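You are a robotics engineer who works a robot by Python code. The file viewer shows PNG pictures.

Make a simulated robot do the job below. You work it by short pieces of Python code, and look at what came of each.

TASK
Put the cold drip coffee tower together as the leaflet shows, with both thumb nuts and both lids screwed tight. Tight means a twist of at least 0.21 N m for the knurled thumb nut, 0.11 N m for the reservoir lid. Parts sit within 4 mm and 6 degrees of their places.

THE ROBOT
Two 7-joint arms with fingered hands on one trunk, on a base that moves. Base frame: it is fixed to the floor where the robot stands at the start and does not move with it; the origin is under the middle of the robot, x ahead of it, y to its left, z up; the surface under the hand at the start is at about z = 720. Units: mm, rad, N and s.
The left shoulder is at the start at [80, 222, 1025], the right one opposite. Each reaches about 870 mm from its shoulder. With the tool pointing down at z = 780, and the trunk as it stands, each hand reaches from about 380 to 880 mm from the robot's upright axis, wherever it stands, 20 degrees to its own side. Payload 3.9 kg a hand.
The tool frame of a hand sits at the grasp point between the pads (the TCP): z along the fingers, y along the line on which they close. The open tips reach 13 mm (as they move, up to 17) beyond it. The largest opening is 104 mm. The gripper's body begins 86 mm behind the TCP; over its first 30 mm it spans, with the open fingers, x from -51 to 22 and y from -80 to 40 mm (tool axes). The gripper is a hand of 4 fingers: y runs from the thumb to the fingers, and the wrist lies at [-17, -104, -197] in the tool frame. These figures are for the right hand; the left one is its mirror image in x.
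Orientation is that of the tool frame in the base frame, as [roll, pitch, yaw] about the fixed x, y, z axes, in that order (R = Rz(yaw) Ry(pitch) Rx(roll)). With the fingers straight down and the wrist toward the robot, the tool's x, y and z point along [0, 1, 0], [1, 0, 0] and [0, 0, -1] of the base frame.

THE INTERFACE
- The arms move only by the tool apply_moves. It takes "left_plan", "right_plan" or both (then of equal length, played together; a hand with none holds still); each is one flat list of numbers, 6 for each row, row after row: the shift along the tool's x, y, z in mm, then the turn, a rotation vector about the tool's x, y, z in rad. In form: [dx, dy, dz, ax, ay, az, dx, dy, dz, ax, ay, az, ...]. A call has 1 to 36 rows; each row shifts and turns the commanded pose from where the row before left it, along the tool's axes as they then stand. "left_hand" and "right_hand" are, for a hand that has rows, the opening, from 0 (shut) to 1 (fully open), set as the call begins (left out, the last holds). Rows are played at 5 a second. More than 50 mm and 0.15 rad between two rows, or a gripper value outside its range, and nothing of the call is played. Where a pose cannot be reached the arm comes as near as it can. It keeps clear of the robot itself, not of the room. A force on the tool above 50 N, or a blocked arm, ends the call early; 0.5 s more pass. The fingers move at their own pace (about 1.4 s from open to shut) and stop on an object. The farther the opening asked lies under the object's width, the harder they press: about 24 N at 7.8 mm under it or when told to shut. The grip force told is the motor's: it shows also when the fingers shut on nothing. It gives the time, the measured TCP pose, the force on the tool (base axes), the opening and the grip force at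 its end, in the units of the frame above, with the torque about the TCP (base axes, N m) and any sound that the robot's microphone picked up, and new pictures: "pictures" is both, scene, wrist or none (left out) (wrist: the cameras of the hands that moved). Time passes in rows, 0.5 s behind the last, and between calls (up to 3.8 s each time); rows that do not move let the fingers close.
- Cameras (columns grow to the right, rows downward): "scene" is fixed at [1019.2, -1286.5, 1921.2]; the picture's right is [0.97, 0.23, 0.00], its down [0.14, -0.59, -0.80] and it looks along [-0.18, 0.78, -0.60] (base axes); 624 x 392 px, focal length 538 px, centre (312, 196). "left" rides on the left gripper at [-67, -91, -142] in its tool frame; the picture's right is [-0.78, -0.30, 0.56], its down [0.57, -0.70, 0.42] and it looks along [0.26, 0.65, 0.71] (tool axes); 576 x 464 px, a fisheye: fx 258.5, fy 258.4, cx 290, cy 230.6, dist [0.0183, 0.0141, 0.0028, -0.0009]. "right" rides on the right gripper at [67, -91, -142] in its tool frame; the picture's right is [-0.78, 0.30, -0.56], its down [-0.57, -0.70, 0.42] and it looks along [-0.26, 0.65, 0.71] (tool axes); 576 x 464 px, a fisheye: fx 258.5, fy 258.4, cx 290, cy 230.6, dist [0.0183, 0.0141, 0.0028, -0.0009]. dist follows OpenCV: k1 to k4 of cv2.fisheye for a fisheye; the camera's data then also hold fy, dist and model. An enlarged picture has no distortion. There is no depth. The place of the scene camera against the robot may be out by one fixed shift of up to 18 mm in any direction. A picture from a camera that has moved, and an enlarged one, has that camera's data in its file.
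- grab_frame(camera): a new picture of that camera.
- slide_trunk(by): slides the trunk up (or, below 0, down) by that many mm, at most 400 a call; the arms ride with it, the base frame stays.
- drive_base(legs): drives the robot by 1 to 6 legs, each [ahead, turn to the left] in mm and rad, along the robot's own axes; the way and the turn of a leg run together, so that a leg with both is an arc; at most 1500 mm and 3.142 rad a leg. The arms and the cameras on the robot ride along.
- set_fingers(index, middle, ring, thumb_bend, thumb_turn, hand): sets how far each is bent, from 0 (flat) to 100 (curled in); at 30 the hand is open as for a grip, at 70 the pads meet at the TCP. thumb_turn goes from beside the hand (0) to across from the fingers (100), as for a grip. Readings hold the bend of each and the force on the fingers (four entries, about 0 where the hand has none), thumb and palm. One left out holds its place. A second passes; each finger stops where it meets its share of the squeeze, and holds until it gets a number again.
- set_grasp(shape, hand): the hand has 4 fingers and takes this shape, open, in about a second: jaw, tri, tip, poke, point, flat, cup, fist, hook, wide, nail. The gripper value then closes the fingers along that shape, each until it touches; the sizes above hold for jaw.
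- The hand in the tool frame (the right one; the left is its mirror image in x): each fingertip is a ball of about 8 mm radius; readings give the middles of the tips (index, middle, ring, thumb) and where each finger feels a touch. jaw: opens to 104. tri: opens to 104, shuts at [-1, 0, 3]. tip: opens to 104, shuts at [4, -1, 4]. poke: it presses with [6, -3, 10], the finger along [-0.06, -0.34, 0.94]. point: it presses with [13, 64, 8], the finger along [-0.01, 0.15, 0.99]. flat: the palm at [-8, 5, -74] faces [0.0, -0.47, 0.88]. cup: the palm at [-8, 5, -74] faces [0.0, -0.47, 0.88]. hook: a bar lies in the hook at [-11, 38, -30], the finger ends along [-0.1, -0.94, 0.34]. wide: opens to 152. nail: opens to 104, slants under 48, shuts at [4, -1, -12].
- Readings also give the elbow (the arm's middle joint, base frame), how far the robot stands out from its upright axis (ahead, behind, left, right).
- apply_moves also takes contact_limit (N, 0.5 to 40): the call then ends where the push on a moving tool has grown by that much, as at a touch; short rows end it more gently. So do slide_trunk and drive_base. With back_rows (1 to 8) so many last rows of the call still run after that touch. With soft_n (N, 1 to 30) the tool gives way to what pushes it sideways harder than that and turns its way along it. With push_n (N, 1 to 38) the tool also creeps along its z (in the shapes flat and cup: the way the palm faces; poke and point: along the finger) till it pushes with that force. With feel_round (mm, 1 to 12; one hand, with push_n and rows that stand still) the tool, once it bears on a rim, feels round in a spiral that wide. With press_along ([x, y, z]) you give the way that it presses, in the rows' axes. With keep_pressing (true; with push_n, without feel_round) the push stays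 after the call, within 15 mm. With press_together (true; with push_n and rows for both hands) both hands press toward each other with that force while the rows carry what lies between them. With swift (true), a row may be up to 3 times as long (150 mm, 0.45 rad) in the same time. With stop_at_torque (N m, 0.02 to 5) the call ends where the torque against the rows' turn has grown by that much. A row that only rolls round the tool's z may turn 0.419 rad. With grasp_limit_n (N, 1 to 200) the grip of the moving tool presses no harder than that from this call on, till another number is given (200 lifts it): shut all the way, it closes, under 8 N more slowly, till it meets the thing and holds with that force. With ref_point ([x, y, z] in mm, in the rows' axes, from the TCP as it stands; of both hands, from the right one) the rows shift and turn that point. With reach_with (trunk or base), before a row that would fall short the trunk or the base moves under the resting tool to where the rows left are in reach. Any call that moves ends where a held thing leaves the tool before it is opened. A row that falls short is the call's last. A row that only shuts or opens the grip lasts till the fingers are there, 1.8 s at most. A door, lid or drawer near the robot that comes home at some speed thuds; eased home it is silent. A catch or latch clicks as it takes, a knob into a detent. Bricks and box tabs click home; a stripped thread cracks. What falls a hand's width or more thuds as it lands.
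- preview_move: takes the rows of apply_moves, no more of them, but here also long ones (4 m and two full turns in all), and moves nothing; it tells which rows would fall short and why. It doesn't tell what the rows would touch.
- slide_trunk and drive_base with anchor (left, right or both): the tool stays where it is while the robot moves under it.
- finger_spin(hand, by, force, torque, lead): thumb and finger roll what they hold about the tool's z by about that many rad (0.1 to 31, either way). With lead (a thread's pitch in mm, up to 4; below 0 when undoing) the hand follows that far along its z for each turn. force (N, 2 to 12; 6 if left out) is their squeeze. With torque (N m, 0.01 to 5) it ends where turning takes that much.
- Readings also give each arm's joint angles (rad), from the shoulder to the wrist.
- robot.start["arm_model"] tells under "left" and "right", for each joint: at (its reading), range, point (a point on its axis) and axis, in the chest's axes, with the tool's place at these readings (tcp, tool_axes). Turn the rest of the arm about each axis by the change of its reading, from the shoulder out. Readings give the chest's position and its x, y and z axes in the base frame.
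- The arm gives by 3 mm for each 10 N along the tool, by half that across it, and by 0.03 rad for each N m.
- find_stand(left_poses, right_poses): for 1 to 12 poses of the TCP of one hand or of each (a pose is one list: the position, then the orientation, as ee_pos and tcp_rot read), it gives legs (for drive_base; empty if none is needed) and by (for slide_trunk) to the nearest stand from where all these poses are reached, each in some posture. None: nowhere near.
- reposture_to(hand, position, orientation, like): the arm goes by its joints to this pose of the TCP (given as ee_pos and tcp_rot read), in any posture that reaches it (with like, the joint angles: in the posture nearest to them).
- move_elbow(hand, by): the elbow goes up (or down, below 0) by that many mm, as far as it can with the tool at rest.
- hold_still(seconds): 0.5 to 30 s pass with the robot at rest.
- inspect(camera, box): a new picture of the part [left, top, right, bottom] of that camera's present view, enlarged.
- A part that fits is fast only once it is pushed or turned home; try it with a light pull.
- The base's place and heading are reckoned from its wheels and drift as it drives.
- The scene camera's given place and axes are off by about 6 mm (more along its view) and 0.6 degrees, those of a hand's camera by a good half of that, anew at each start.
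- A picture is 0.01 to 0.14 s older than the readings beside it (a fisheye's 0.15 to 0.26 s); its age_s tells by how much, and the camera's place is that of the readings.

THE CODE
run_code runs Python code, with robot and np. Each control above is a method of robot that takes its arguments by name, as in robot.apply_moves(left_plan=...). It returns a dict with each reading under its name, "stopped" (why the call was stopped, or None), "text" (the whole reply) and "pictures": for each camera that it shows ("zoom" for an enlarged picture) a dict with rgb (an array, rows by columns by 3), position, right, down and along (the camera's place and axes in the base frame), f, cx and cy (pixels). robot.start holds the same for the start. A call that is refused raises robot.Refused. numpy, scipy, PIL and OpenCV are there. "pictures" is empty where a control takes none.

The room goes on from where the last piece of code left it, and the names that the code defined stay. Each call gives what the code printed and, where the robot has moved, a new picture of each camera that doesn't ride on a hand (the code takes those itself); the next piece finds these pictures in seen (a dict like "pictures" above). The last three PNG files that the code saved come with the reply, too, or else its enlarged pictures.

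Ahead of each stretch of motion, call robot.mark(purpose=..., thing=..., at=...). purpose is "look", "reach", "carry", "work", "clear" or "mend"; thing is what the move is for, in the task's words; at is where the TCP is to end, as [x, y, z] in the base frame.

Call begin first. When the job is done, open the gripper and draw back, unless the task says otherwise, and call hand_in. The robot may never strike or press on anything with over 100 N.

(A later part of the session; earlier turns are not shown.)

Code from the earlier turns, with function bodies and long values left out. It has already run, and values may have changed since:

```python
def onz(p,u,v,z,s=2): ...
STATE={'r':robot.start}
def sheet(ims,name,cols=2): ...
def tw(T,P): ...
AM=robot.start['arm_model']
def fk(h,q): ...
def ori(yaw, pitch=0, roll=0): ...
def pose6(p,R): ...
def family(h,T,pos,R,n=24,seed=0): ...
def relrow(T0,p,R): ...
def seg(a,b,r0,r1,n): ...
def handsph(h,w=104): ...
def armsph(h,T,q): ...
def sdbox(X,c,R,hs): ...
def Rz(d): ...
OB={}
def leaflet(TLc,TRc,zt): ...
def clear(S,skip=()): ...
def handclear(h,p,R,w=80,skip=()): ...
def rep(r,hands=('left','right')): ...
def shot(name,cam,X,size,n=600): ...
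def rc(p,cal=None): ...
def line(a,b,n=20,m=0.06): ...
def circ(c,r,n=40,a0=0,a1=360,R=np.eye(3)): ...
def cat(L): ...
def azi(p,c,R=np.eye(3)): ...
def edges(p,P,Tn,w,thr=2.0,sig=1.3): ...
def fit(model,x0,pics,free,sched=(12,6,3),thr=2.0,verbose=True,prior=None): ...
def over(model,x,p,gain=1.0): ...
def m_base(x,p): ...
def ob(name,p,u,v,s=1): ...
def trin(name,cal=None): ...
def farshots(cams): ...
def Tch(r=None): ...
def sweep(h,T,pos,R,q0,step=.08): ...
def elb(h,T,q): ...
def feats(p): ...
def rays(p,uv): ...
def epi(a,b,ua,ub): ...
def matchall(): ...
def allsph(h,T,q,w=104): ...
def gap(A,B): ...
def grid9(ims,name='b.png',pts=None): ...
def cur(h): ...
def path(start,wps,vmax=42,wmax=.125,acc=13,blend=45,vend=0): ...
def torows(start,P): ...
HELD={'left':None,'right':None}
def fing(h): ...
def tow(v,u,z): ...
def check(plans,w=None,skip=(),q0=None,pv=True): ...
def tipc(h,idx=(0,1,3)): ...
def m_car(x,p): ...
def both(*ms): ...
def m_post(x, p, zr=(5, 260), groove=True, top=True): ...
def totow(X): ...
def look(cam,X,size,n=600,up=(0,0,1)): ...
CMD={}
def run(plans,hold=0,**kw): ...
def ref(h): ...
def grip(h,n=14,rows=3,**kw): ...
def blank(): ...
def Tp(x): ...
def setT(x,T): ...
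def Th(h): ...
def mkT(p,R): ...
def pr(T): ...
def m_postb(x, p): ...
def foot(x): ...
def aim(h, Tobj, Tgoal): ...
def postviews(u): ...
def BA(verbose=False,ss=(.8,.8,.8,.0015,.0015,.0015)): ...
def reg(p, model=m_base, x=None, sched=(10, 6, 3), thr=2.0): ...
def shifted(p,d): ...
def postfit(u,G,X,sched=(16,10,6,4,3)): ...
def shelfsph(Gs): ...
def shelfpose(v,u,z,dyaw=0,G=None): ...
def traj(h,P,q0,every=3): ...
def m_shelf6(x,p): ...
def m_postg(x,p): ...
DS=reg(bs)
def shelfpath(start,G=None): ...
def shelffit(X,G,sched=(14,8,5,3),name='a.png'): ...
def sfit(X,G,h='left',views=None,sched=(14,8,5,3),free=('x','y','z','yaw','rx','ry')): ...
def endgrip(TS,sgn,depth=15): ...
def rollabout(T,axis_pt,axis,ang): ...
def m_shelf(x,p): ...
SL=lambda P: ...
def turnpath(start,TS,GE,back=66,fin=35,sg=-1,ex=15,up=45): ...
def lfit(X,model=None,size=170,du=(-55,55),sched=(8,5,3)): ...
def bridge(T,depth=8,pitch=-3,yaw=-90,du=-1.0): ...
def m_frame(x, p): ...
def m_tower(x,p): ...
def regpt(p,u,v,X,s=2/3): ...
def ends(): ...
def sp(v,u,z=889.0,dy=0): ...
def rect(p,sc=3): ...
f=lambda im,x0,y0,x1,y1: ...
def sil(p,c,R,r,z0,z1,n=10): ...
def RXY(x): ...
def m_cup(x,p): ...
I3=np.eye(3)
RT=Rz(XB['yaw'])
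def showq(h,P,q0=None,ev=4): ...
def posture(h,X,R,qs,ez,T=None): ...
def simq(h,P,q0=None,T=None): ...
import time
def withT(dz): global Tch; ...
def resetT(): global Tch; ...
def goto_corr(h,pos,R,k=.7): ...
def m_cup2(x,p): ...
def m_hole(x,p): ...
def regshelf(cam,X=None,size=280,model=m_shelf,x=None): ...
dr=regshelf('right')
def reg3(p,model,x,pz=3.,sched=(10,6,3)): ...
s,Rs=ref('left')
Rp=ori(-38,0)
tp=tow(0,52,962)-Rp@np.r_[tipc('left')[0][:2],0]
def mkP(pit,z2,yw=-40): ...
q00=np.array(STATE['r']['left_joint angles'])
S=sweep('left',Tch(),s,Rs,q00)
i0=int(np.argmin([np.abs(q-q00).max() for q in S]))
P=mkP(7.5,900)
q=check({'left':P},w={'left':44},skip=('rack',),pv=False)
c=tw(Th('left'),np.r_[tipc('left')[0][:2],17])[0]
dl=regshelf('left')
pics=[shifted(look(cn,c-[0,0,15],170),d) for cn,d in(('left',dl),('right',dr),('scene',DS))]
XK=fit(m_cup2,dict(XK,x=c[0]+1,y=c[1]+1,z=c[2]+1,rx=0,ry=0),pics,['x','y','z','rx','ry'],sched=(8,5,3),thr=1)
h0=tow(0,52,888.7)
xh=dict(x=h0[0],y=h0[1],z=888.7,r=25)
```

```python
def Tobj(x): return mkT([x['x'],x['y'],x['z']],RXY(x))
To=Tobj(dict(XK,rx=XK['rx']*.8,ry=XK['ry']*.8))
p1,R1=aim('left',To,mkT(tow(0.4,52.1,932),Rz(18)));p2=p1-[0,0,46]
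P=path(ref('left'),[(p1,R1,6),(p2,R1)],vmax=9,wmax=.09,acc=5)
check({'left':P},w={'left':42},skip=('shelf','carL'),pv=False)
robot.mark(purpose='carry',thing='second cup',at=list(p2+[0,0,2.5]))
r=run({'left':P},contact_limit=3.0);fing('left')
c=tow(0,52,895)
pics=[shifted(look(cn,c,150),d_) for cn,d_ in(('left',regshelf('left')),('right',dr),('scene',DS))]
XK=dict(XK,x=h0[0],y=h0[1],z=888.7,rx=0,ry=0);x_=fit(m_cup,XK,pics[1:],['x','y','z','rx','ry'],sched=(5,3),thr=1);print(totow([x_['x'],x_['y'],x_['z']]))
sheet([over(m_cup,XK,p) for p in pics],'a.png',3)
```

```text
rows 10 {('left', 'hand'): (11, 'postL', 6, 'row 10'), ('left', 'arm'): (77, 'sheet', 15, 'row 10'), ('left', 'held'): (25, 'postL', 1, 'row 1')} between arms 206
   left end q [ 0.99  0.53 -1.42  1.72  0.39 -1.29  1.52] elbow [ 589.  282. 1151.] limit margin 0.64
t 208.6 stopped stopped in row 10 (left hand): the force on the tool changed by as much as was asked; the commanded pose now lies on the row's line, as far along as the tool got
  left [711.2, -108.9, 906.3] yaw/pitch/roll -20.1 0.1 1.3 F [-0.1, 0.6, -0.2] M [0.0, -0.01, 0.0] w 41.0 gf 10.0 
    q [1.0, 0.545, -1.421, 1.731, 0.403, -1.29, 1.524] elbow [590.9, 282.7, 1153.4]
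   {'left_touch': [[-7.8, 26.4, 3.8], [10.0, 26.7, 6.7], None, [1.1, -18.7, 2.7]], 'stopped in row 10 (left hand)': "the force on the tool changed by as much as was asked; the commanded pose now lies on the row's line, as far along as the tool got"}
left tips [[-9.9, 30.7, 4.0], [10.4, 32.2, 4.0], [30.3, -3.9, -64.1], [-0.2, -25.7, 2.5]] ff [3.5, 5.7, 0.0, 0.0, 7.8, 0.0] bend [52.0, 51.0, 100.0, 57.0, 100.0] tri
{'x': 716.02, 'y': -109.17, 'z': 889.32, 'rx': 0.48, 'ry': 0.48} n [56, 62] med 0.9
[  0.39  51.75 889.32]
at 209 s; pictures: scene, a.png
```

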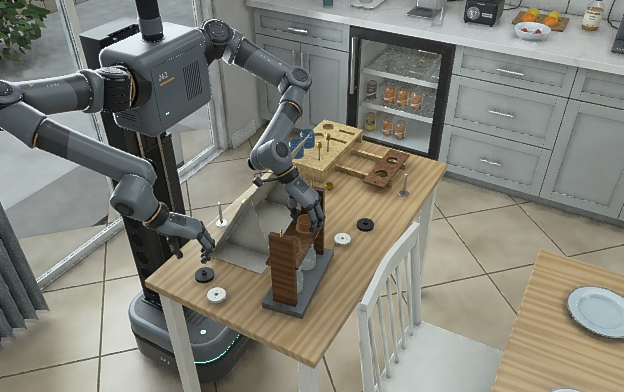

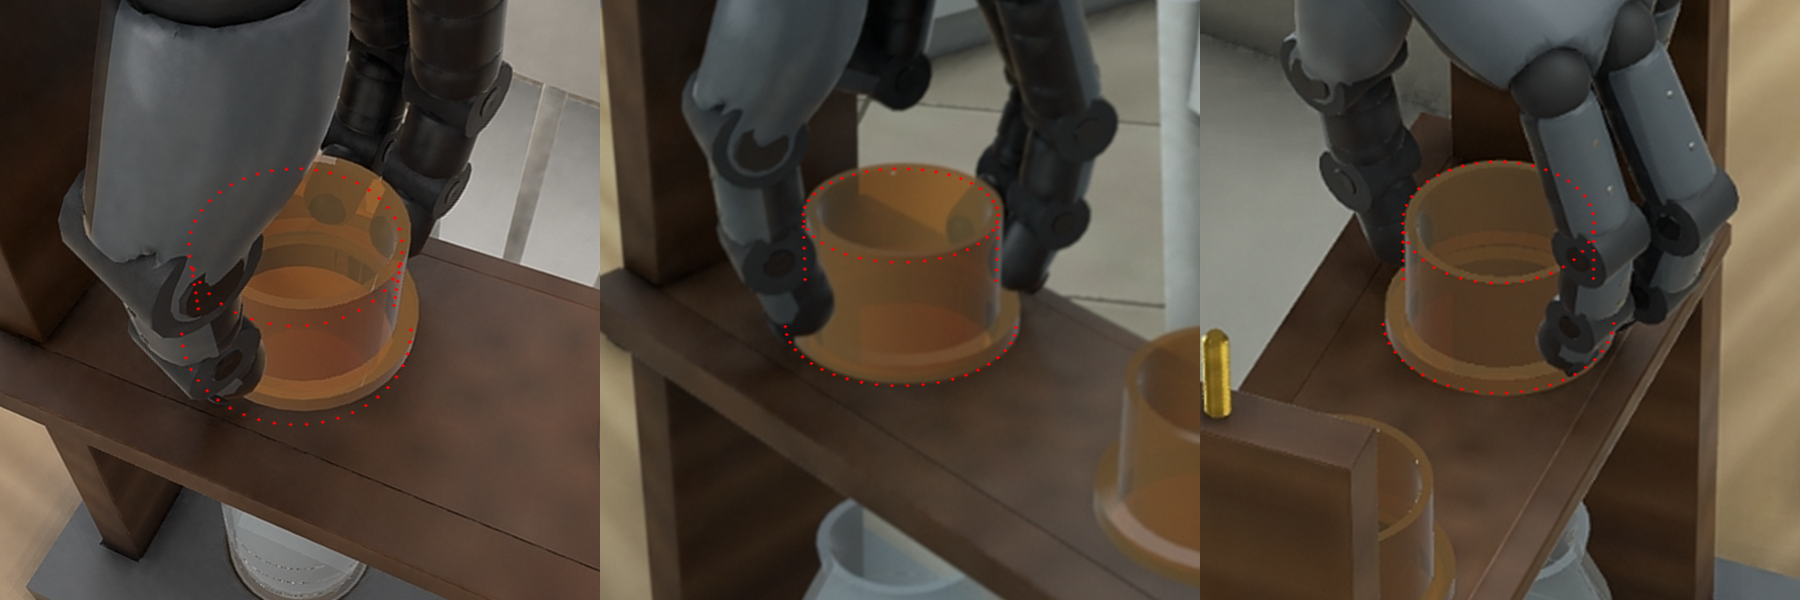

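```python
def m_filt(x,p):
    R=RXY(x);c=np.array([x['x'],x['y'],x['z']]);a=azi(p,c,R)
    L=[circ(c,x['rd'],20,a-80,a+80,R=R),circ(c+R@[0,0,x['td']],x['rd'],8,a+100,a+150,R=R),circ(c+R@[0,0,x['td']],x['rd'],8,a+210,a+260,R=R),circ(c+R@[0,0,x['H']],x['r']-1,5,a+140,a+220,R=R)]+sil(p,c,R,x['r'],22,x['H']-5,16)
    return cat(L)
XF1=dict(x=978,y=347.6,z=720.7,rd=20,td=2,H=91,r=4.5,rx=0,ry=0);XF2=dict(XF1,x=380,y=41)
f1=[shifted(look('scene',(978,348,765),130),DS),shifted(look('right',(978,348,765),130),dr),look('left',(978,348,765),130)]
f2=[shifted(look('scene',(380,41,765),130),DS),shifted(look('right',(380,41,765),130),dr),look('left',(380,41,765),130)]
sheet([over(m_filt,XF1,p) for p in f1]+[over(m_filt,XF2,p) for p in f2],'a.png',3)
```

```text
at 209 s; pictures: a.png
```

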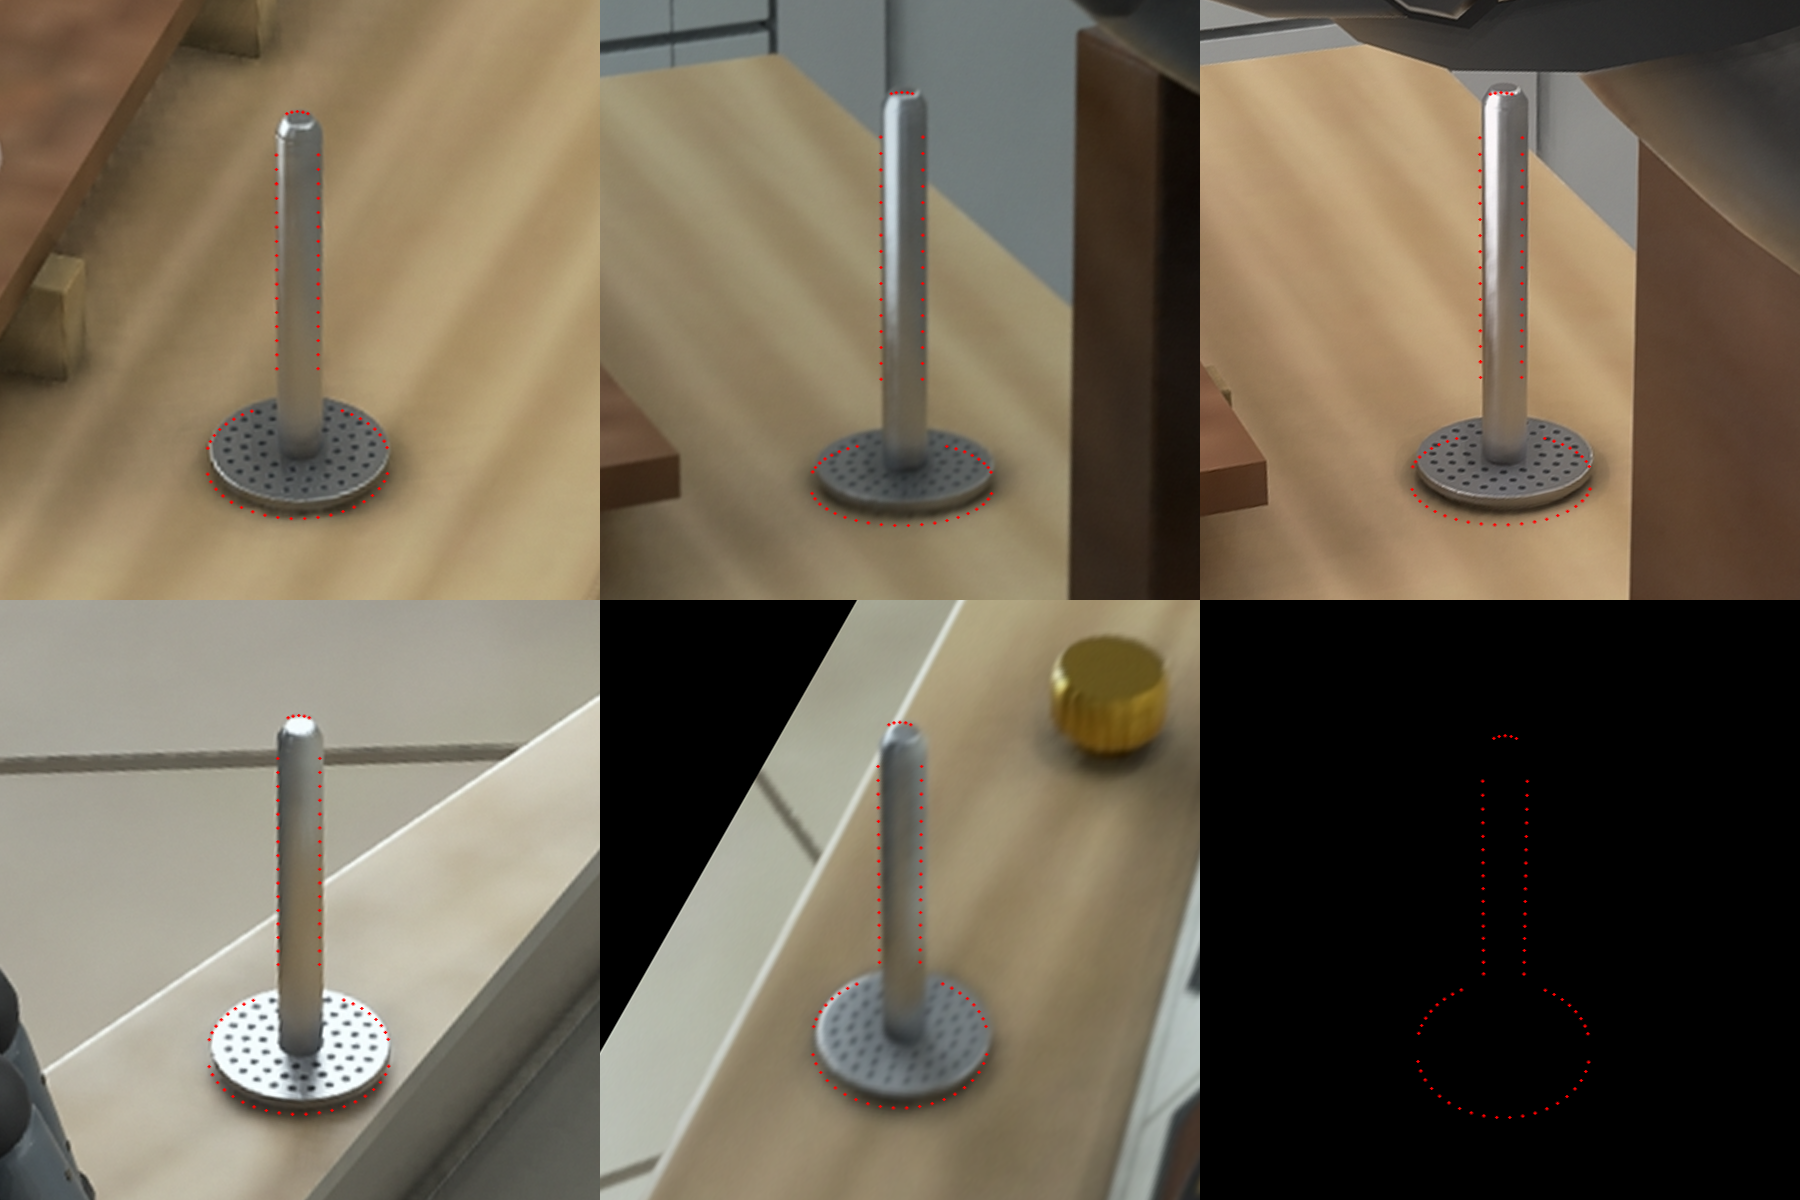

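```python
def m_filt(x,p):
    R=RXY(x);c=np.array([x['x'],x['y'],x['z']]);a=azi(p,c,R);t=c+R@[0,0,x['td']]
    L=[circ(t,x['rd'],12,a+80,a+155,R=R),circ(t,x['rd'],12,a+205,a+280,R=R),circ(c+R@[0,0,x['H']],x['r']-2,4,a+150,a+210,R=R)]+sil(p,c,R,x['r'],24,x['H']-8,16)
    return cat(L)
XF1.update(td=4.5,r=5);XF2.update(td=4.5,r=5)
XF1=fit(m_filt,XF1,f1[:2],['x','y','td','rd','H','r'],sched=(8,4,3));XF2=fit(m_filt,dict(XF1,x=380,y=41),f2[:2],['x','y','td','rd','H','r'],sched=(8,4,3))
sheet([over(m_filt,XF1,p) for p in f1[:2]]+[over(m_filt,XF2,p) for p in f2[:2]],'a.png',2)
T=Tch();print(T[:3,3])
qR=np.array(STATE['r']['right_joint angles']);qL=np.array(STATE['r']['left_joint angles'])
for yaw in(20,45,70,90):
    S=sweep('right',T,(380,41,803),ori(yaw,0),qR);print('right yaw',yaw,len(S),handclear('right',(380,41,803),ori(yaw,0),40))
    for q in S[::max(1,len(S)//5)]: print('   ',q,elb('right',T,q).round())
```

```text
{'x': 978.65, 'y': 346.99, 'td': 5.17, 'rd': 19.21, 'H': 90.99, 'r': 4.6} n [56, 60] med 0.63
{'x': 380.86, 'y': 40.03, 'td': 4.77, 'rd': 19.53, 'H': 92.09, 'r': 4.8} n [60, 58] med 0.4
[ 185.7   87.6 1277.3]
right yaw 20 55 (46, 'sheet', 26)
    [ 1.3   0.3  -2.51  2.22 -0.17 -1.36  2.33] [ 465. -239. 1190.]
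    [ 0.82  0.65 -2.21  2.2  -0.39 -1.29  1.81] [ 350. -331. 1111.]
    [ 0.27  0.78 -1.78  2.19 -0.53 -1.15  1.34] [ 205. -340. 1060.]
    [-0.28  0.68 -1.34  2.17 -0.6  -0.97  0.86] [  70. -274. 1044.]
    [-0.75  0.37 -1.03  2.15 -0.58 -0.79  0.29] [ -22. -146. 1069.]
right yaw 45 60 (45, 'sheet', 26)
    [ 1.33  0.46 -2.51  2.19 -0.42 -0.98  2.03] [ 457. -278. 1214.]
    [ 0.83  0.8  -2.14  2.22 -0.4  -0.89  1.41] [ 333. -362. 1135.]
    [ 0.26  0.88 -1.67  2.24 -0.29 -0.84  0.82] [ 196. -359. 1078.]
    [-0.28  0.71 -1.23  2.25 -0.16 -0.86  0.21] [  70. -282. 1048.]
    [-0.73  0.32 -0.93  2.25 -0.06 -0.93 -0.47] [ -12. -136. 1060.]
right yaw 70 68 (51, 'sheet', 26)
    [ 1.44  0.49 -2.51  2.11 -0.61 -0.58  1.92] [ 464. -279. 1247.]
    [ 1.04  0.79 -2.22  2.19 -0.27 -0.54  1.14] [ 374. -359. 1178.]
    [ 0.56  0.91 -1.8   2.27  0.09 -0.65  0.43] [ 265. -377. 1114.]
    [-0.01  0.8  -1.3   2.3   0.31 -0.87 -0.19] [ 140. -328. 1056.]
    [-0.52  0.39 -0.9   2.27  0.3  -1.17 -0.81] [  33. -181. 1032.]
    [-0.93 -0.22 -0.73  2.21  0.08 -1.39 -1.44] [  32.   15. 1084.]
right yaw 90 84 (61, 'sheet', 26)
    [ 1.64  0.32 -2.52  1.96 -1.11 -0.34  2.4 ] [ 491. -219. 1290.]
    [ 1.36  0.61 -2.38  2.07 -0.48 -0.24  1.41] [ 442. -311. 1235.]
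    [ 1.07  0.79 -2.16  2.21  0.23 -0.39  0.45] [ 381. -358. 1186.]
    [ 0.48  0.88 -1.59  2.29  0.64 -0.76 -0.31] [ 255. -368. 1099.]
    [-0.24  0.53 -0.98  2.26  0.59 -1.26 -0.9 ] [ 100. -248. 1020.]
    [-0.74 -0.18 -0.71  2.15  0.16 -1.62 -1.57] [  55.  -16. 1049.]
at 209 s; pictures: a.png
```

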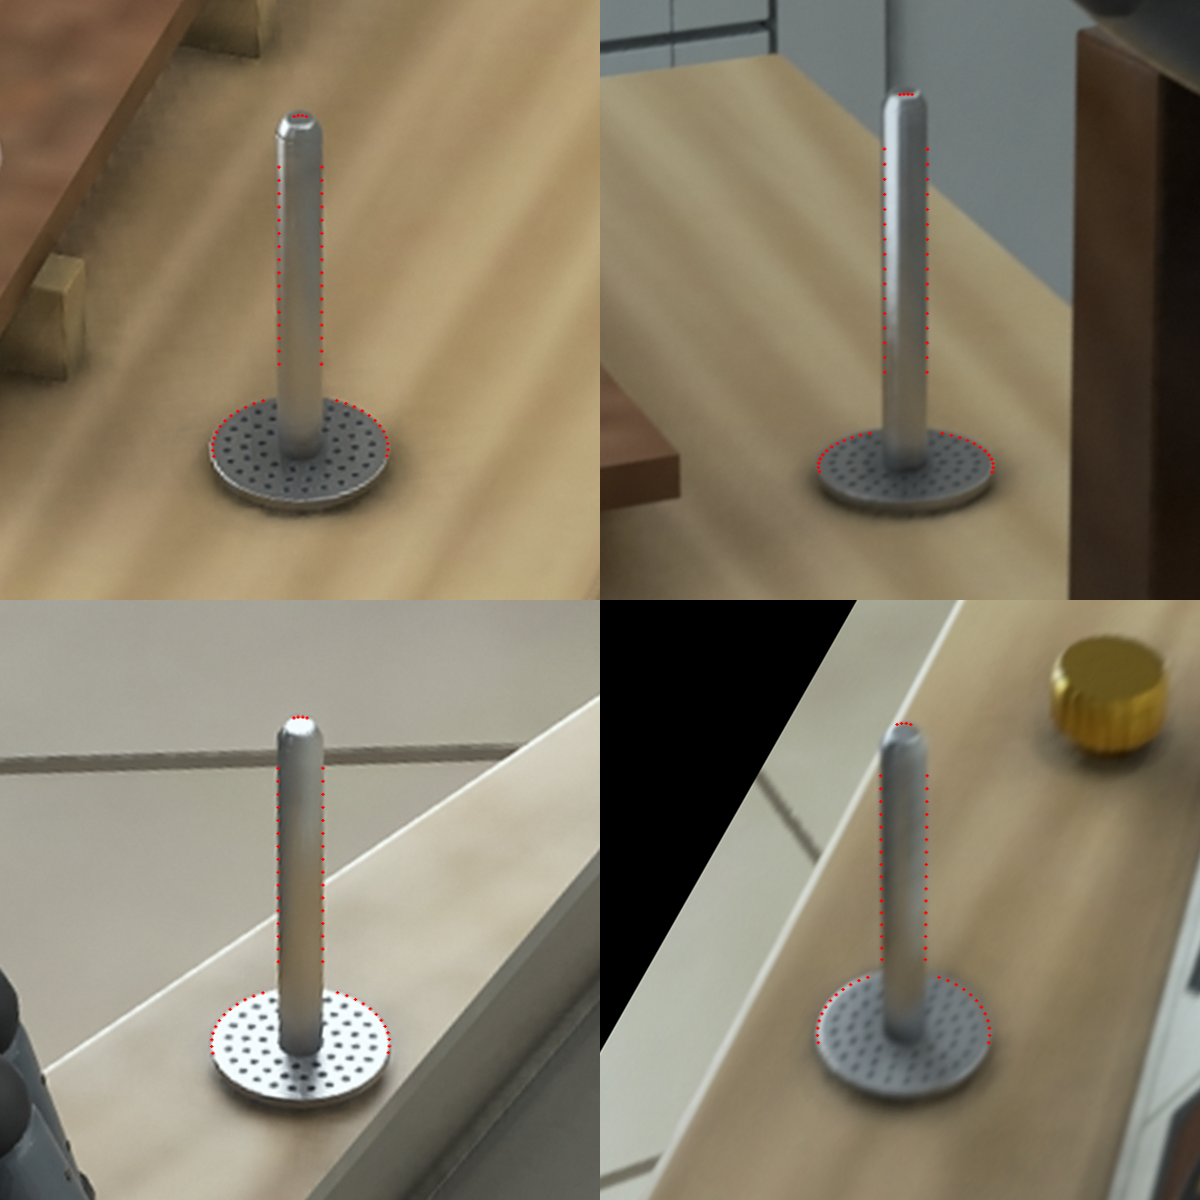

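```python
OB['cupL']=(tow(0,52,904),RT,(24,24,16));HELD['left']=None;HELD['right']=None
OB['filt1']=((978.6,347,767),I3,(5,5,46));OB['filt2']=((380.9,40,767),I3,(5,5,46));OB['nut2']=((428,154,733),I3,(14,14,12))
OB['disc2']=((486,-284,729),I3,(25,25,8));OB['lid2']=((417,-208,732),I3,(28,28,11))
sR,RR=cur('right');S=sweep('right',T,sR,RR,qR)
for q in S[::6]: print('   ',q,elb('right',T,q).round())
sL,RL=cur('left');RgL=ori(-12,0);gL=np.array([978.6,347,804.])-RgL@[1.2,1.5,0]
PL=[(sL,RL)]*2+path((sL,RL),[(sL+[0,0,55],None,30),(tow(115,50,960),ori(-22,0),70),((930,260,890),ori(-15,0),80),(gL+[0,0,45],RgL)],acc=11)
q=check({'left':PL},w={'left':66},skip=('cupL','shelf'),pv=False);showq('left',PL,None,5)
check({'left':path(PL[-1],[(gL,None)])},w={'left':40},skip=('filt1',),q0=q)
```

```text
[ 2.14  2.15 -2.52  2.23  1.75 -0.62 -0.43] [  86. -405. 1339.]
    [ 1.8   2.09 -2.21  2.24  1.85 -0.54 -0.46] [  97. -406. 1361.]
    [ 1.47  2.06 -1.88  2.25  1.92 -0.5  -0.48] [ 104. -406. 1374.]
    [ 1.13  2.05 -1.55  2.25  2.   -0.47 -0.51] [ 110. -405. 1384.]
    [ 0.8   2.05 -1.21  2.24  2.08 -0.44 -0.55] [ 115. -403. 1393.]
    [ 0.47  2.07 -0.88  2.22  2.18 -0.41 -0.6 ] [ 123. -401. 1402.]
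    [ 0.15  2.11 -0.57  2.19  2.32 -0.38 -0.68] [ 134. -396. 1415.]
    [-0.11  2.19 -0.33  2.14  2.56 -0.35 -0.86] [ 152. -388. 1434.]
rows 22 {('left', 'hand'): (11, 'postL', 6, 'row 1'), ('left', 'arm'): (80, 'sheet', 15, 'row 1')} between arms 207
   left end q [ 0.87  1.06 -1.34  1.04  1.29 -0.42  0.45] elbow [ 565.  427. 1202.] limit margin 0.66
     5 [ 723. -111.  957.] [ 1.06  0.58 -1.35  1.79  0.5  -1.35  1.47] [ 601.  286. 1176.]
     10 [859. -14. 940.] [ 1.03  0.78 -1.29  1.57  0.64 -1.01  1.2 ] [ 599.  341. 1192.]
     15 [910. 183. 904.] [ 0.86  1.13 -1.26  1.57  0.75 -0.7   1.02] [ 558.  441. 1213.]
     20 [968. 331. 856.] [ 0.86  1.1  -1.33  1.14  1.18 -0.43  0.57] [ 560.  436. 1207.]
     22 [977. 346. 849.] [ 0.87  1.06 -1.34  1.04  1.29 -0.42  0.45] [ 565.  427. 1202.]
rows 4 {('left', 'hand'): (52, 'topb', 50, 'row 4'), ('left', 'arm'): (136, 'sheet', 10, 'row 4')} between arms 322
   left end q [ 0.85  0.92 -1.34  0.83  1.39 -0.36  0.3 ] elbow [ 571.  396. 1173.] limit margin 0.80
at 209 s; pictures: none, as the robot has not moved
```

```python
for yawg in(45,65):
  RgR=ori(yawg,0);gR=np.array([380.9,40,804.])-RgR@[-1.2,1.5,0]
  for mid,ym in(((420,-220,900),40),((450,-300,850),55),((400,-250,980),30)):
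    PR=path((sR,RR),[(mid,ori(ym,0),120),(gR+[0,-15,55],RgR,20),(gR+[0,0,45],RgR)],acc=11)
    print(yawg,mid);q=check({'right':PR},w={'right':50});showq('right',PR,None,4)
```

```text
45 (420, -220, 900)
rows 16 {('right', 'hand'): (24, 'sheet', 26, 'row 9'), ('right', 'arm'): (181, 'gus0', 15, 'row 16'), ('right', 'ik'): (0, 'row 11')} between arms 132
   right end q [ 0.81  0.88 -2.08  2.38 -0.32 -0.95  1.27] elbow [ 318. -377. 1145.] limit margin 0.03
   every row is in reach
     4 [ 465. -324.  962.] [ 1.39  2.06 -2.02  2.45  1.6  -0.34 -0.36] [ 102. -406. 1371.]
     8 [ 416. -180.  898.] [ 0.99  1.77 -2.1   2.45 -0.32 -0.19  1.18] [ 160. -432. 1329.]
     12 [387. -25. 867.] [ 0.87  1.18 -2.11  2.48 -0.38 -0.76  1.26] [ 275. -420. 1208.]
     16 [379.  40. 849.] [ 0.81  0.88 -2.08  2.38 -0.32 -0.95  1.27] [ 318. -377. 1145.]
45 (450, -300, 850)
rows 17 {('right', 'hand'): (1, 'sheet', 26, 'row 10'), ('right', 'arm'): (165, 'sheet', 15, 'row 11'), ('right', 'ik'): (0, 'row 13')} between arms 149
   right end q [ 0.16  0.91 -1.57  2.4  -0.23 -0.95  0.67] elbow [ 171. -358. 1079.] limit margin 0.03
   every row is in reach
     4 [ 475. -352.  932.] [ 1.46  1.9  -2.06  2.23  2.1  -0.39 -0.91] [ 143. -421. 1365.]
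     8 [ 433. -220.  854.] [ 0.91  1.68 -1.92  2.37  0.78 -0.12  0.01] [ 180. -437. 1310.]
     12 [397. -59. 857.] [ 0.25  1.3  -1.48  2.48 -0.02 -0.63  0.61] [ 161. -419. 1178.]
     16 [379.  35. 852.] [ 0.16  0.93 -1.57  2.42 -0.22 -0.95  0.66] [ 170. -363. 1084.]
     17 [379.  40. 849.] [ 0.16  0.91 -1.57  2.4  -0.23 -0.95  0.67] [ 171. -358. 1079.]
45 (400, -250, 980)
rows 16 {('right', 'hand'): (34, 'filt2', 42, 'row 15'), ('right', 'arm'): (181, 'gus0', 15, 'row 16'), ('right', 'ik'): (0, 'row 13')} between arms 132
   right end q [ 0.26  0.92 -1.65  2.4  -0.24 -0.95  0.76] elbow [ 194. -367. 1087.] limit margin 0.03
   right hand would fall short: row 5, 6, 7, 8, 9, 10, 11, 12, 16 (row 5: joint 4, 5 at its end (1 is at the shoulder); short by 9.0 mm and 0.0 rad; another posture of the arm reaches the last pose; with reach_with the robot looks for a place from which the rows are in reach)
     4 [ 447. -321.  993.] [ 1.44  2.23 -2.    2.48  1.61 -0.43 -0.33] [  58. -382. 1375.]
     8 [ 395. -171.  945.] [ 1.13  2.54 -2.24  2.48  0.98 -0.42 -0.28] [  -1. -311. 1410.]
     12 [383. -23. 880.] [ 0.26  1.21 -1.58  2.48 -0.2  -0.83  0.78] [ 168. -410. 1156.]
     16 [379.  40. 849.] [ 0.26  0.92 -1.65  2.4  -0.24 -0.95  0.76] [ 194. -367. 1087.]
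65 (420, -220, 900)
rows 16 {('right', 'hand'): (23, 'sheet', 26, 'row 9'), ('right', 'arm'): (152, 'gus0', 15, 'row 16'), ('right', 'ik'): (0, 'row 10')} between arms 130
   right end q [ 0.95  0.92 -2.11  2.38 -0.14 -0.68  0.97] elbow [ 339. -383. 1178.] limit margin 0.03
   right hand would fall short: row 9, 10, 11, 12, 13, 14, 15, 16 (row 9: joint 1, 2, 4, 5 at its end (1 is at the shoulder); short by 7.0 mm and 0.017 rad; another posture of the arm reaches the last pose; with reach_with the robot looks for a place from which the rows are in reach)
     4 [ 465. -324.  962.] [ 1.39  2.06 -2.02  2.45  1.6  -0.34 -0.36] [ 102. -406. 1371.]
     8 [ 416. -180.  898.] [ 1.02  1.77 -2.12  2.47 -0.15 -0.16  0.96] [ 162. -432. 1330.]
     12 [387. -26. 867.] [ 0.97  1.2  -2.13  2.47 -0.2  -0.55  0.96] [ 285. -422. 1229.]
     16 [379.  39. 849.] [ 0.95  0.92 -2.11  2.38 -0.14 -0.68  0.97] [ 339. -383. 1178.]
65 (450, -300, 850)
rows 17 {('right', 'hand'): (2, 'sheet', 26, 'row 10'), ('right', 'arm'): (147, 'sheet', 15, 'row 12'), ('right', 'ik'): (0, 'row 13')} between arms 148
   right end q [ 0.48  0.97 -1.71  2.42  0.08 -0.79  0.44] elbow [ 240. -385. 1116.] limit margin 0.03
   every row is in reach
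     4 [ 475. -352.  932.] [ 1.46  1.9  -2.06  2.23  2.1  -0.39 -0.91] [ 143. -421. 1365.]
     8 [ 433. -220.  855.] [ 1.21  1.64 -2.18  2.37  1.11 -0.11 -0.31] [ 204. -437. 1325.]
     12 [397. -60. 857.] [ 0.54  1.34 -1.67  2.48  0.23 -0.51  0.34] [ 205. -430. 1207.]
     16 [379.  34. 852.] [ 0.48  0.99 -1.71  2.44  0.09 -0.79  0.43] [ 238. -389. 1121.]
     17 [379.  39. 849.] [ 0.48  0.97 -1.71  2.42  0.08 -0.79  0.44] [ 240. -385. 1116.]
65 (400, -250, 980)
rows 16 {('right', 'hand'): (33, 'filt2', 34, 'row 16'), ('right', 'arm'): (196, 'sheet', 15, 'row 15'), ('right', 'ik'): (0, 'row 16')} between arms 130
   right end q [-1.12  2.54  0.55  2.43 -0.73 -0.61  2.06] elbow [ 292. -373. 1410.] limit margin 0.03
   right hand would fall short: row 5, 6, 7, 8, 12, 13, 14, 15 (row 5: joint 4, 5 at its end (1 is at the shoulder); short by 9.0 mm and 0.0 rad; another posture of the arm reaches the last pose; with reach_with the robot looks for a place from which the rows are in reach)
     4 [ 447. -321.  993.] [ 1.44  2.23 -2.    2.48  1.61 -0.43 -0.33] [  58. -382. 1375.]
     8 [ 395. -171.  945.] [ 1.38  2.54 -2.45  2.48  1.05 -0.55 -0.44] [ -14. -317. 1372.]
     12 [383. -23. 880.] [ 0.49  2.54 -1.72  2.48  0.65 -0.29 -0.18] [  68. -313. 1481.]
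     16 [379.  39. 849.] [-1.12  2.54  0.55  2.43 -0.73 -0.61  2.06] [ 292. -373. 1410.]
at 209 s; pictures: scene
```

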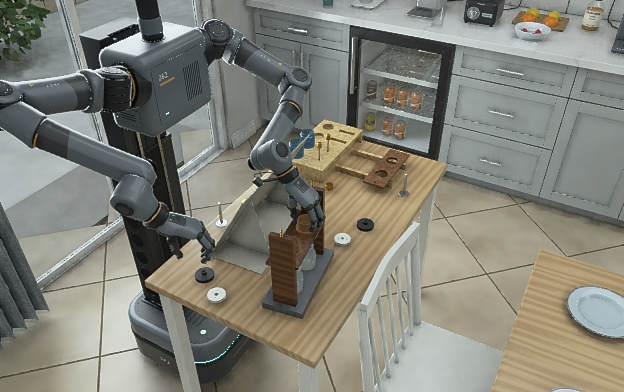

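```python
def evalp(h,P,w,skip=(),q0=None):
    Q,em=simq(h,P,q0);T=Tch();rg=np.array(AM[h]['range']);c=min(handclear(h,p,R,w,skip)[0] for p,R in P)
    return dict(J4=round(Q[:,3].max(),2),J6=round(np.abs(Q[:,5]).min(),2),dq=round(np.abs(np.diff(Q,axis=0)).max(),2),lim=round(np.minimum(Q-rg[:,0],rg[:,1]-Q).min(),2),cl=c,em=round(em,4),q=Q[-1].round(2),el=elb(h,T,Q[-1]).round())
def fmt(d): return ' '.join('%s %s'%(k,v) for k,v in d.items())
for yawg in(30,50):
  RgR=ori(yawg,0);gR=np.array([380.9,40,804.])-RgR@[-1.2,1.5,0]
  for m1,y1 in(((470,-340,820),30),((470,-340,820),60),((520,-330,830),45)):
   for m2,y2 in(((385,-150,805),35),((385,-150,805),60)):
    PR=path((sR,RR),[(m1,ori(y1,0),90),(m2,ori(y2,0),80),(gR+[0,-50,32],RgR,20),(gR+[0,0,32],RgR)],acc=11)
    print(yawg,m1,y1,y2,fmt(evalp('right',PR,50,('filt2',))))
```

```text
30 (470, -340, 820) 30 35 J4 2.4 J6 0.06 dq 0.81 lim 0.11 cl 11 em 0.0009 q [-0.39  0.67 -1.24  2.31 -0.43 -0.96  0.47] el [  43. -260. 1051.]
30 (470, -340, 820) 30 60 J4 2.41 J6 0.04 dq 0.51 lim 0.1 cl 7 em 0.0009 q [-0.33  0.7  -1.28  2.31 -0.43 -0.97  0.54] el [  58. -275. 1051.]
30 (470, -340, 820) 60 35 J4 2.47 J6 0.04 dq 0.26 lim 0.03 cl 11 em 0.4285 q [ 0.52  0.86 -1.5   2.44  2.83  1.16 -2.16] el [ 269. -368. 1103.]
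30 (470, -340, 820) 60 60 J4 2.47 J6 0.08 dq 0.27 lim 0.03 cl 5 em 0.4294 q [ 0.53  0.86 -1.51  2.44  2.83  1.17 -2.15] el [ 273. -367. 1104.]
30 (520, -330, 830) 45 35 J4 2.47 J6 0.06 dq 0.33 lim 0.03 cl 9 em 0.4288 q [ 0.52  0.86 -1.5   2.44  2.83  1.16 -2.17] el [ 269. -368. 1102.]
30 (520, -330, 830) 45 60 J4 2.47 J6 0.04 dq 0.25 lim 0.03 cl 5 em 0.4296 q [ 0.53  0.86 -1.51  2.44  2.83  1.17 -2.15] el [ 272. -367. 1104.]
50 (470, -340, 820) 30 35 J4 2.43 J6 0.06 dq 0.81 lim 0.08 cl 11 em 0.0009 q [-0.11  0.82 -1.33  2.37 -0.09 -0.92  0.27] el [ 110. -322. 1060.]
50 (470, -340, 820) 30 60 J4 2.44 J6 0.05 dq 0.59 lim 0.08 cl 6 em 0.0009 q [-0.05  0.84 -1.38  2.37 -0.1  -0.91  0.33] el [ 123. -332. 1063.]
50 (470, -340, 820) 60 35 J4 2.44 J6 0.04 dq 0.27 lim 0.03 cl 10 em 0.4199 q [ 1.76  0.16 -2.24  2.39  2.83  1.04 -1.04] el [ 500. -160. 1314.]
50 (470, -340, 820) 60 60 J4 2.44 J6 0.03 dq 0.27 lim 0.03 cl 2 em 0.4199 q [ 1.76  0.16 -2.24  2.39  2.83  1.04 -1.04] el [ 500. -159. 1314.]
50 (520, -330, 830) 45 35 J4 2.44 J6 0.06 dq 0.33 lim 0.03 cl 7 em 0.4198 q [ 1.76  0.16 -2.24  2.39  2.83  1.04 -1.03] el [ 500. -159. 1314.]
50 (520, -330, 830) 45 60 J4 2.44 J6 0.07 dq 0.26 lim 0.03 cl 1 em 0.4198 q [ 1.76  0.16 -2.24  2.39  2.83  1.04 -1.03] el [ 500. -159. 1314.]
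at 209 s; pictures: none, as the robot has not moved
```

```python
rng=np.random.default_rng(1);out=[];t0=time.time()
while time.time()-t0<40:
    yawg=rng.uniform(15,60);RgR=ori(yawg,0);gR=np.array([380.9,40,804.])-RgR@[-1.2,1.5,0]
    m1=(rng.uniform(380,520),rng.uniform(-330,-200),rng.uniform(810,930));y1=rng.uniform(-10,60);pt=rng.uniform(-20,20);rl=rng.uniform(-15,15)
    m2=(rng.uniform(350,400),-110,rng.uniform(820,860))
    PR=path((sR,RR),[(m1,ori(y1,pt,rl),110),(m2,ori((y1+yawg)/2,pt/2,rl/2),70),(gR+[0,0,34],RgR)],acc=11)
    Q,em=simq('right',PR)
    if em<2e-3 and Q[-1][5]<0: out.append((min(np.abs(Q[:,5]).min(),.3)-max(0,Q[:,3].max()-2.43)*3-max(0,np.abs(np.diff(Q,axis=0)).max()-.3),np.round(m1),round(y1),round(pt),round(rl),np.round(m2),round(yawg),PR))
out.sort(key=lambda o:-o[0]);print(len(out))
for o in out[:10]: print(round(o[0],2),o[1:7],fmt(evalp('right',o[7],50,('filt2',))))
```

```text
220
0.3 (array([ 470., -280.,  856.]), 25, -19, 0, array([ 399., -110.,  831.]), 31) J4 2.43 J6 0.42 dq 0.29 lim 0.08 cl 3 em 0.001 q [ 0.56  0.85 -1.95  2.33 -0.41 -1.12  1.33] el [ 270. -366. 1101.]
0.3 (array([ 520., -252.,  858.]), 53, -19, -6, array([ 388., -110.,  826.]), 43) J4 2.43 J6 0.43 dq 0.22 lim 0.08 cl -9 em 0.0006 q [ 0.48  0.92 -1.84  2.35 -0.31 -0.94  1.02] el [ 243. -375. 1104.]
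0.28 (array([ 444., -329.,  872.]), -1, -20, 9, array([ 396., -110.,  823.]), 41) J4 2.4 J6 0.39 dq 0.32 lim 0.11 cl 8 em 0.0008 q [ 0.74  0.86 -2.06  2.34 -0.36 -1.    1.32] el [ 307. -373. 1130.]
0.27 (array([ 504., -239.,  865.]), 48, -19, -8, array([ 379., -110.,  828.]), 50) J4 2.44 J6 0.42 dq 0.3 lim 0.07 cl -6 em 0.001 q [ 0.59  0.93 -1.89  2.36 -0.25 -0.86  0.97] el [ 266. -382. 1120.]
0.27 (array([ 496., -261.,  887.]), 51, -18, -11, array([ 387., -110.,  824.]), 23) J4 2.44 J6 0.43 dq 0.3 lim 0.07 cl -1 em 0.0007 q [ 0.42  0.82 -1.87  2.32 -0.46 -1.21  1.34] el [ 239. -355. 1079.]
0.26 (array([ 501., -282.,  895.]), 50, -14, -9, array([ 382., -110.,  831.]), 53) J4 2.44 J6 0.4 dq 0.29 lim 0.07 cl 4 em 0.0009 q [ 0.58  0.94 -1.87  2.36 -0.2  -0.83  0.88] el [ 263. -383. 1121.]
0.25 (array([ 486., -298.,  841.]), 51, -18, -11, array([ 380., -110.,  829.]), 50) J4 2.44 J6 0.35 dq 0.32 lim 0.07 cl 4 em 0.0009 q [ 0.53  0.94 -1.85  2.36 -0.23 -0.86  0.91] el [ 254. -381. 1114.]
0.25 (array([ 472., -262.,  830.]), 41, -20, 5, array([ 358., -110.,  826.]), 50) J4 2.45 J6 0.41 dq 0.24 lim 0.07 cl 13 em 0.0009 q [ 0.55  0.94 -1.86  2.36 -0.23 -0.86  0.92] el [ 257. -381. 1116.]
0.25 (array([ 510., -205.,  875.]), 11, -15, 7, array([ 380., -110.,  829.]), 48) J4 2.42 J6 0.39 dq 0.35 lim 0.1 cl -11 em 0.0009 q [ 0.73  0.9  -2.02  2.35 -0.3  -0.88  1.15] el [ 300. -380. 1136.]
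0.24 (array([ 500., -312.,  887.]), 13, -12, 10, array([ 388., -110.,  843.]), 56) J4 2.44 J6 0.29 dq 0.32 lim 0.07 cl 10 em 0.0009 q [ 0.71  0.93 -1.96  2.36 -0.19 -0.79  0.94] el [ 291. -385. 1138.]
at 209 s; pictures: none, as the robot has not moved
```

```python
RgR=ori(40,0);gR=np.array([380.9,40,804.])-RgR@[-1.2,1.5,0]
for m1,m2 in(((450,-300,850),(360,-110,830)),((440,-310,845),(350,-110,825)),((450,-320,860),(368,-120,835))):
    PR=path((sR,RR),[(m1,ori(20,-19,4),110),(m2,ori(30,-11,2),70),(gR+[0,0,36],RgR)],acc=9);print(fmt(evalp('right',PR,50)))
PR=path((sR,RR),[((440,-310,845),ori(20,-19,4),110),((350,-110,825),ori(30,-11,2),70),(gR+[0,0,36],RgR)],acc=9)
q=check({'left':PL,'right':PR},w={'left':66,'right':50},skip=('cupL','shelf'));showq('right',PR,None,2)
```

```text
J4 2.46 J6 0.39 dq 0.27 lim 0.06 cl 13 em 0.0008 q [ 0.62  0.89 -1.96  2.35 -0.35 -1.    1.21] el [ 278. -375. 1116.]
J4 2.45 J6 0.37 dq 0.27 lim 0.06 cl 12 em 0.0006 q [ 0.61  0.89 -1.95  2.35 -0.35 -1.    1.2 ] el [ 275. -375. 1115.]
J4 2.46 J6 0.4 dq 0.28 lim 0.05 cl 15 em 0.0008 q [ 0.62  0.89 -1.96  2.35 -0.35 -1.    1.21] el [ 278. -375. 1116.]
rows 22 {('left', 'hand'): (11, 'postL', 6, 'row 1'), ('left', 'arm'): (80, 'sheet', 15, 'row 1'), ('right', 'hand'): (12, 'filt2', 42, 'row 16'), ('right', 'arm'): (177, 'sheet', 15, 'row 10')} between arms 197
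   left end q [ 0.87  1.06 -1.34  1.04  1.29 -0.42  0.45] elbow [ 565.  427. 1202.] limit margin 0.66
   right end q [ 0.61  0.89 -1.95  2.35 -0.35 -1.    1.2 ] elbow [ 275. -375. 1115.] limit margin 0.06
   every row is in reach
     2 [ 493. -391.  990.] [ 1.48  2.04 -1.95  2.28  1.81 -0.48 -0.39] [ 109. -408. 1372.]
     4 [ 476. -366.  945.] [ 1.39  1.95 -2.01  2.32  1.49 -0.41 -0.09] [ 130. -417. 1366.]
     6 [ 450. -324.  884.] [ 1.25  1.79 -2.09  2.32  0.96 -0.37  0.4 ] [ 167. -430. 1347.]
     8 [ 419. -261.  846.] [ 1.04  1.67 -2.06  2.35  0.44 -0.41  0.85] [ 187. -437. 1317.]
     10 [ 385. -189.  833.] [ 0.81  1.58 -1.99  2.42  0.01 -0.52  1.12] [ 191. -439. 1282.]
     12 [ 361. -112.  828.] [ 0.66  1.4  -1.98  2.45 -0.25 -0.71  1.23] [ 205. -435. 1230.]
     14 [364. -40. 832.] [ 0.61  1.17 -1.97  2.43 -0.34 -0.87  1.23] [ 235. -416. 1172.]
     16 [373.   9. 837.] [ 0.61  1.   -1.96  2.39 -0.35 -0.96  1.22] [ 260. -393. 1136.]
     18 [378.  35. 840.] [ 0.61  0.91 -1.95  2.36 -0.35 -0.99  1.2 ] [ 273. -378. 1118.]
     19 [379.  40. 840.] [ 0.61  0.89 -1.95  2.35 -0.35 -1.    1.2 ] [ 275. -375. 1115.]
at 209 s; pictures: scene
```

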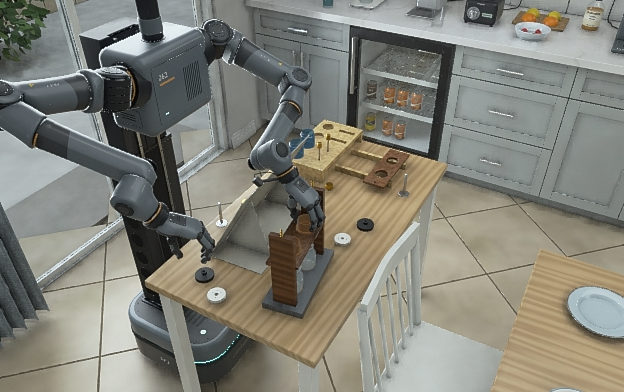

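```python
robot.mark(purpose='reach',thing='filters',at=list(gR+[0,0,42]))
r=rep(robot.set_grasp(shape='tri',hand='right'),('right',));CMD.clear();sR,RR=cur('right')
PR=path((sR,RR),[((440,-310,845),ori(20,-19,4),110),((352,-110,830),ori(30,-11,2),70),(gR+[0,0,42],RgR)],acc=8)
r=run({'left':PL,'right':PR},hold=1,left_hand=0.62,right_hand=0.36)
f1=[look('left',(978.6,347,765),130),shifted(look('scene',(978.6,347,765),130),DS)];f2=[look('right',(381,40,765),130),shifted(look('scene',(381,40,765),130),DS)]
x1=fit(m_filt,XF1,f1[:1],['x','y'],sched=(10,5,3));x2=fit(m_filt,XF2,f2[:1],['x','y'],sched=(10,5,3))
sheet([over(m_filt,x1,p) for p in f1]+[over(m_filt,x2,p) for p in f2],'a.png',2)
```

```text
t 209.5 stopped None
  right [498.8, -401.0, 1008.2] yaw/pitch/roll 21.8 -0.2 0.0 F [-0.2, 0.2, 0.4] M [0.04, 0.01, -0.02] w 102.5 gf 0.1 
    q [1.524, 2.066, -1.932, 2.258, 1.904, -0.506, -0.473] elbow [104.1, -408.8, 1372.8]
t 214.4 stopped None
  left [976.6, 347.0, 850.4] yaw/pitch/roll -12.0 -0.1 -0.1 F [0.3, -0.5, 0.1] M [-0.02, -0.03, -0.03] w 65.3 gf 0.1 
    q [0.862, 1.066, -1.309, 1.042, 1.286, -0.433, 0.438] elbow [565.0, 428.7, 1199.9]
  right [381.9, 41.0, 845.4] yaw/pitch/roll 39.8 -0.1 0.1 F [0.0, 0.5, 0.4] M [-0.01, 0.0, -0.03] w 36.0 gf 0.1 
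    q [0.604, 0.89, -1.939, 2.37, -0.337, -1.012, 1.185] elbow [275.1, -374.4, 1111.4]
   miss [-0.28  0.86  1.4 ] [-0.04  0.1  -0.02]
   miss [ 2.92  1.04 -0.6 ] [-0.01  0.11 -0.17]
{'x': 977.2, 'y': 347.51} n [55] med 0.8
{'x': 379.59, 'y': 39.05} n [39] med 1.3
at 214 s; pictures: scene, a.png
```

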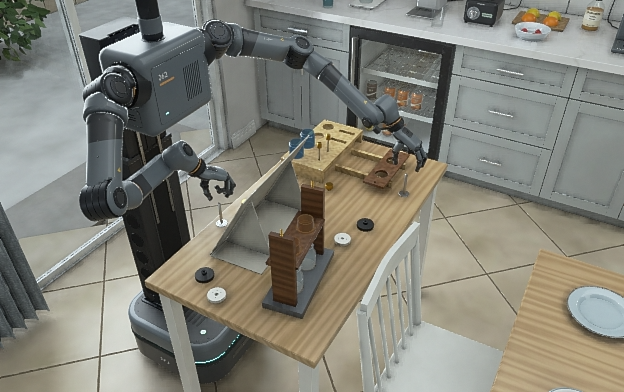

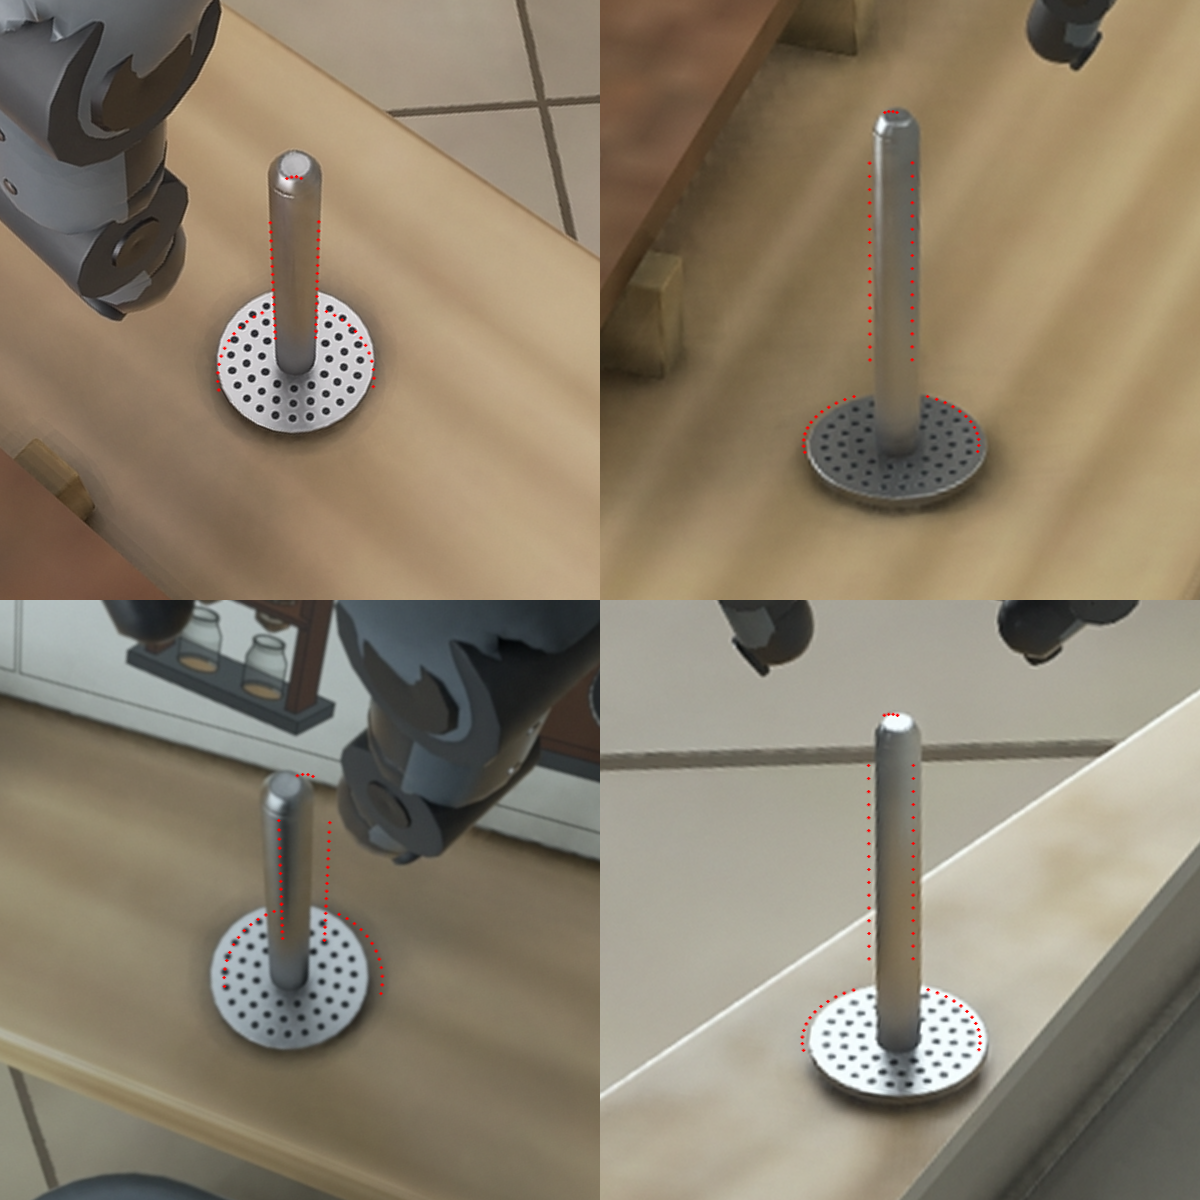

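```python
def m_filtT(x,p):
    R=RXY(x);c=np.array([x['x'],x['y'],x['z']]);a=azi(p,c,R);t=c+R@[0,0,x['td']]
    L=[circ(t,x['rd'],44,a-155,a+155,R=R),circ(c+R@[0,0,x['H']],x['r']-2,4,a+150,a+210,R=R)]+sil(p,c,R,x['r'],45,x['H']-8,12)
    return cat(L)
c1=onz(f1[0],296,361,725.5,1);c2=onz(f2[0],290,377,725.5,1);print(c1,c2,onz(f1[0],294,164,812.7,1),onz(f2[0],286,190,812.7,1))
x1=fit(m_filtT,dict(XF1,x=c1[0],y=c1[1],td=4.8,r=5,rd=19.6,H=92),f1[:1],['x','y','H','rd','r'],sched=(5,3));x2=fit(m_filtT,dict(XF2,x=c2[0],y=c2[1],td=4.8,r=5,rd=19.6,H=92),f2[:1],['x','y','H','rd','r'],sched=(5,3))
sheet([over(m_filtT,x1,p) for p in f1]+[over(m_filtT,x2,p) for p in f2],'a.png',2)
```

```text
[980.93 348.94 725.5 ] [379.24  42.2  725.5 ] [981.43 349.3  812.7 ] [378.75  42.23 812.7 ]
{'x': 981.64, 'y': 349.41, 'H': 90.87, 'rd': 19.42, 'r': 4.97} n [72] med 0.23
{'x': 380.16, 'y': 42.53, 'H': 92.1, 'rd': 19.47, 'r': 4.96} n [69] med 0.26
at 214 s; pictures: a.png
```

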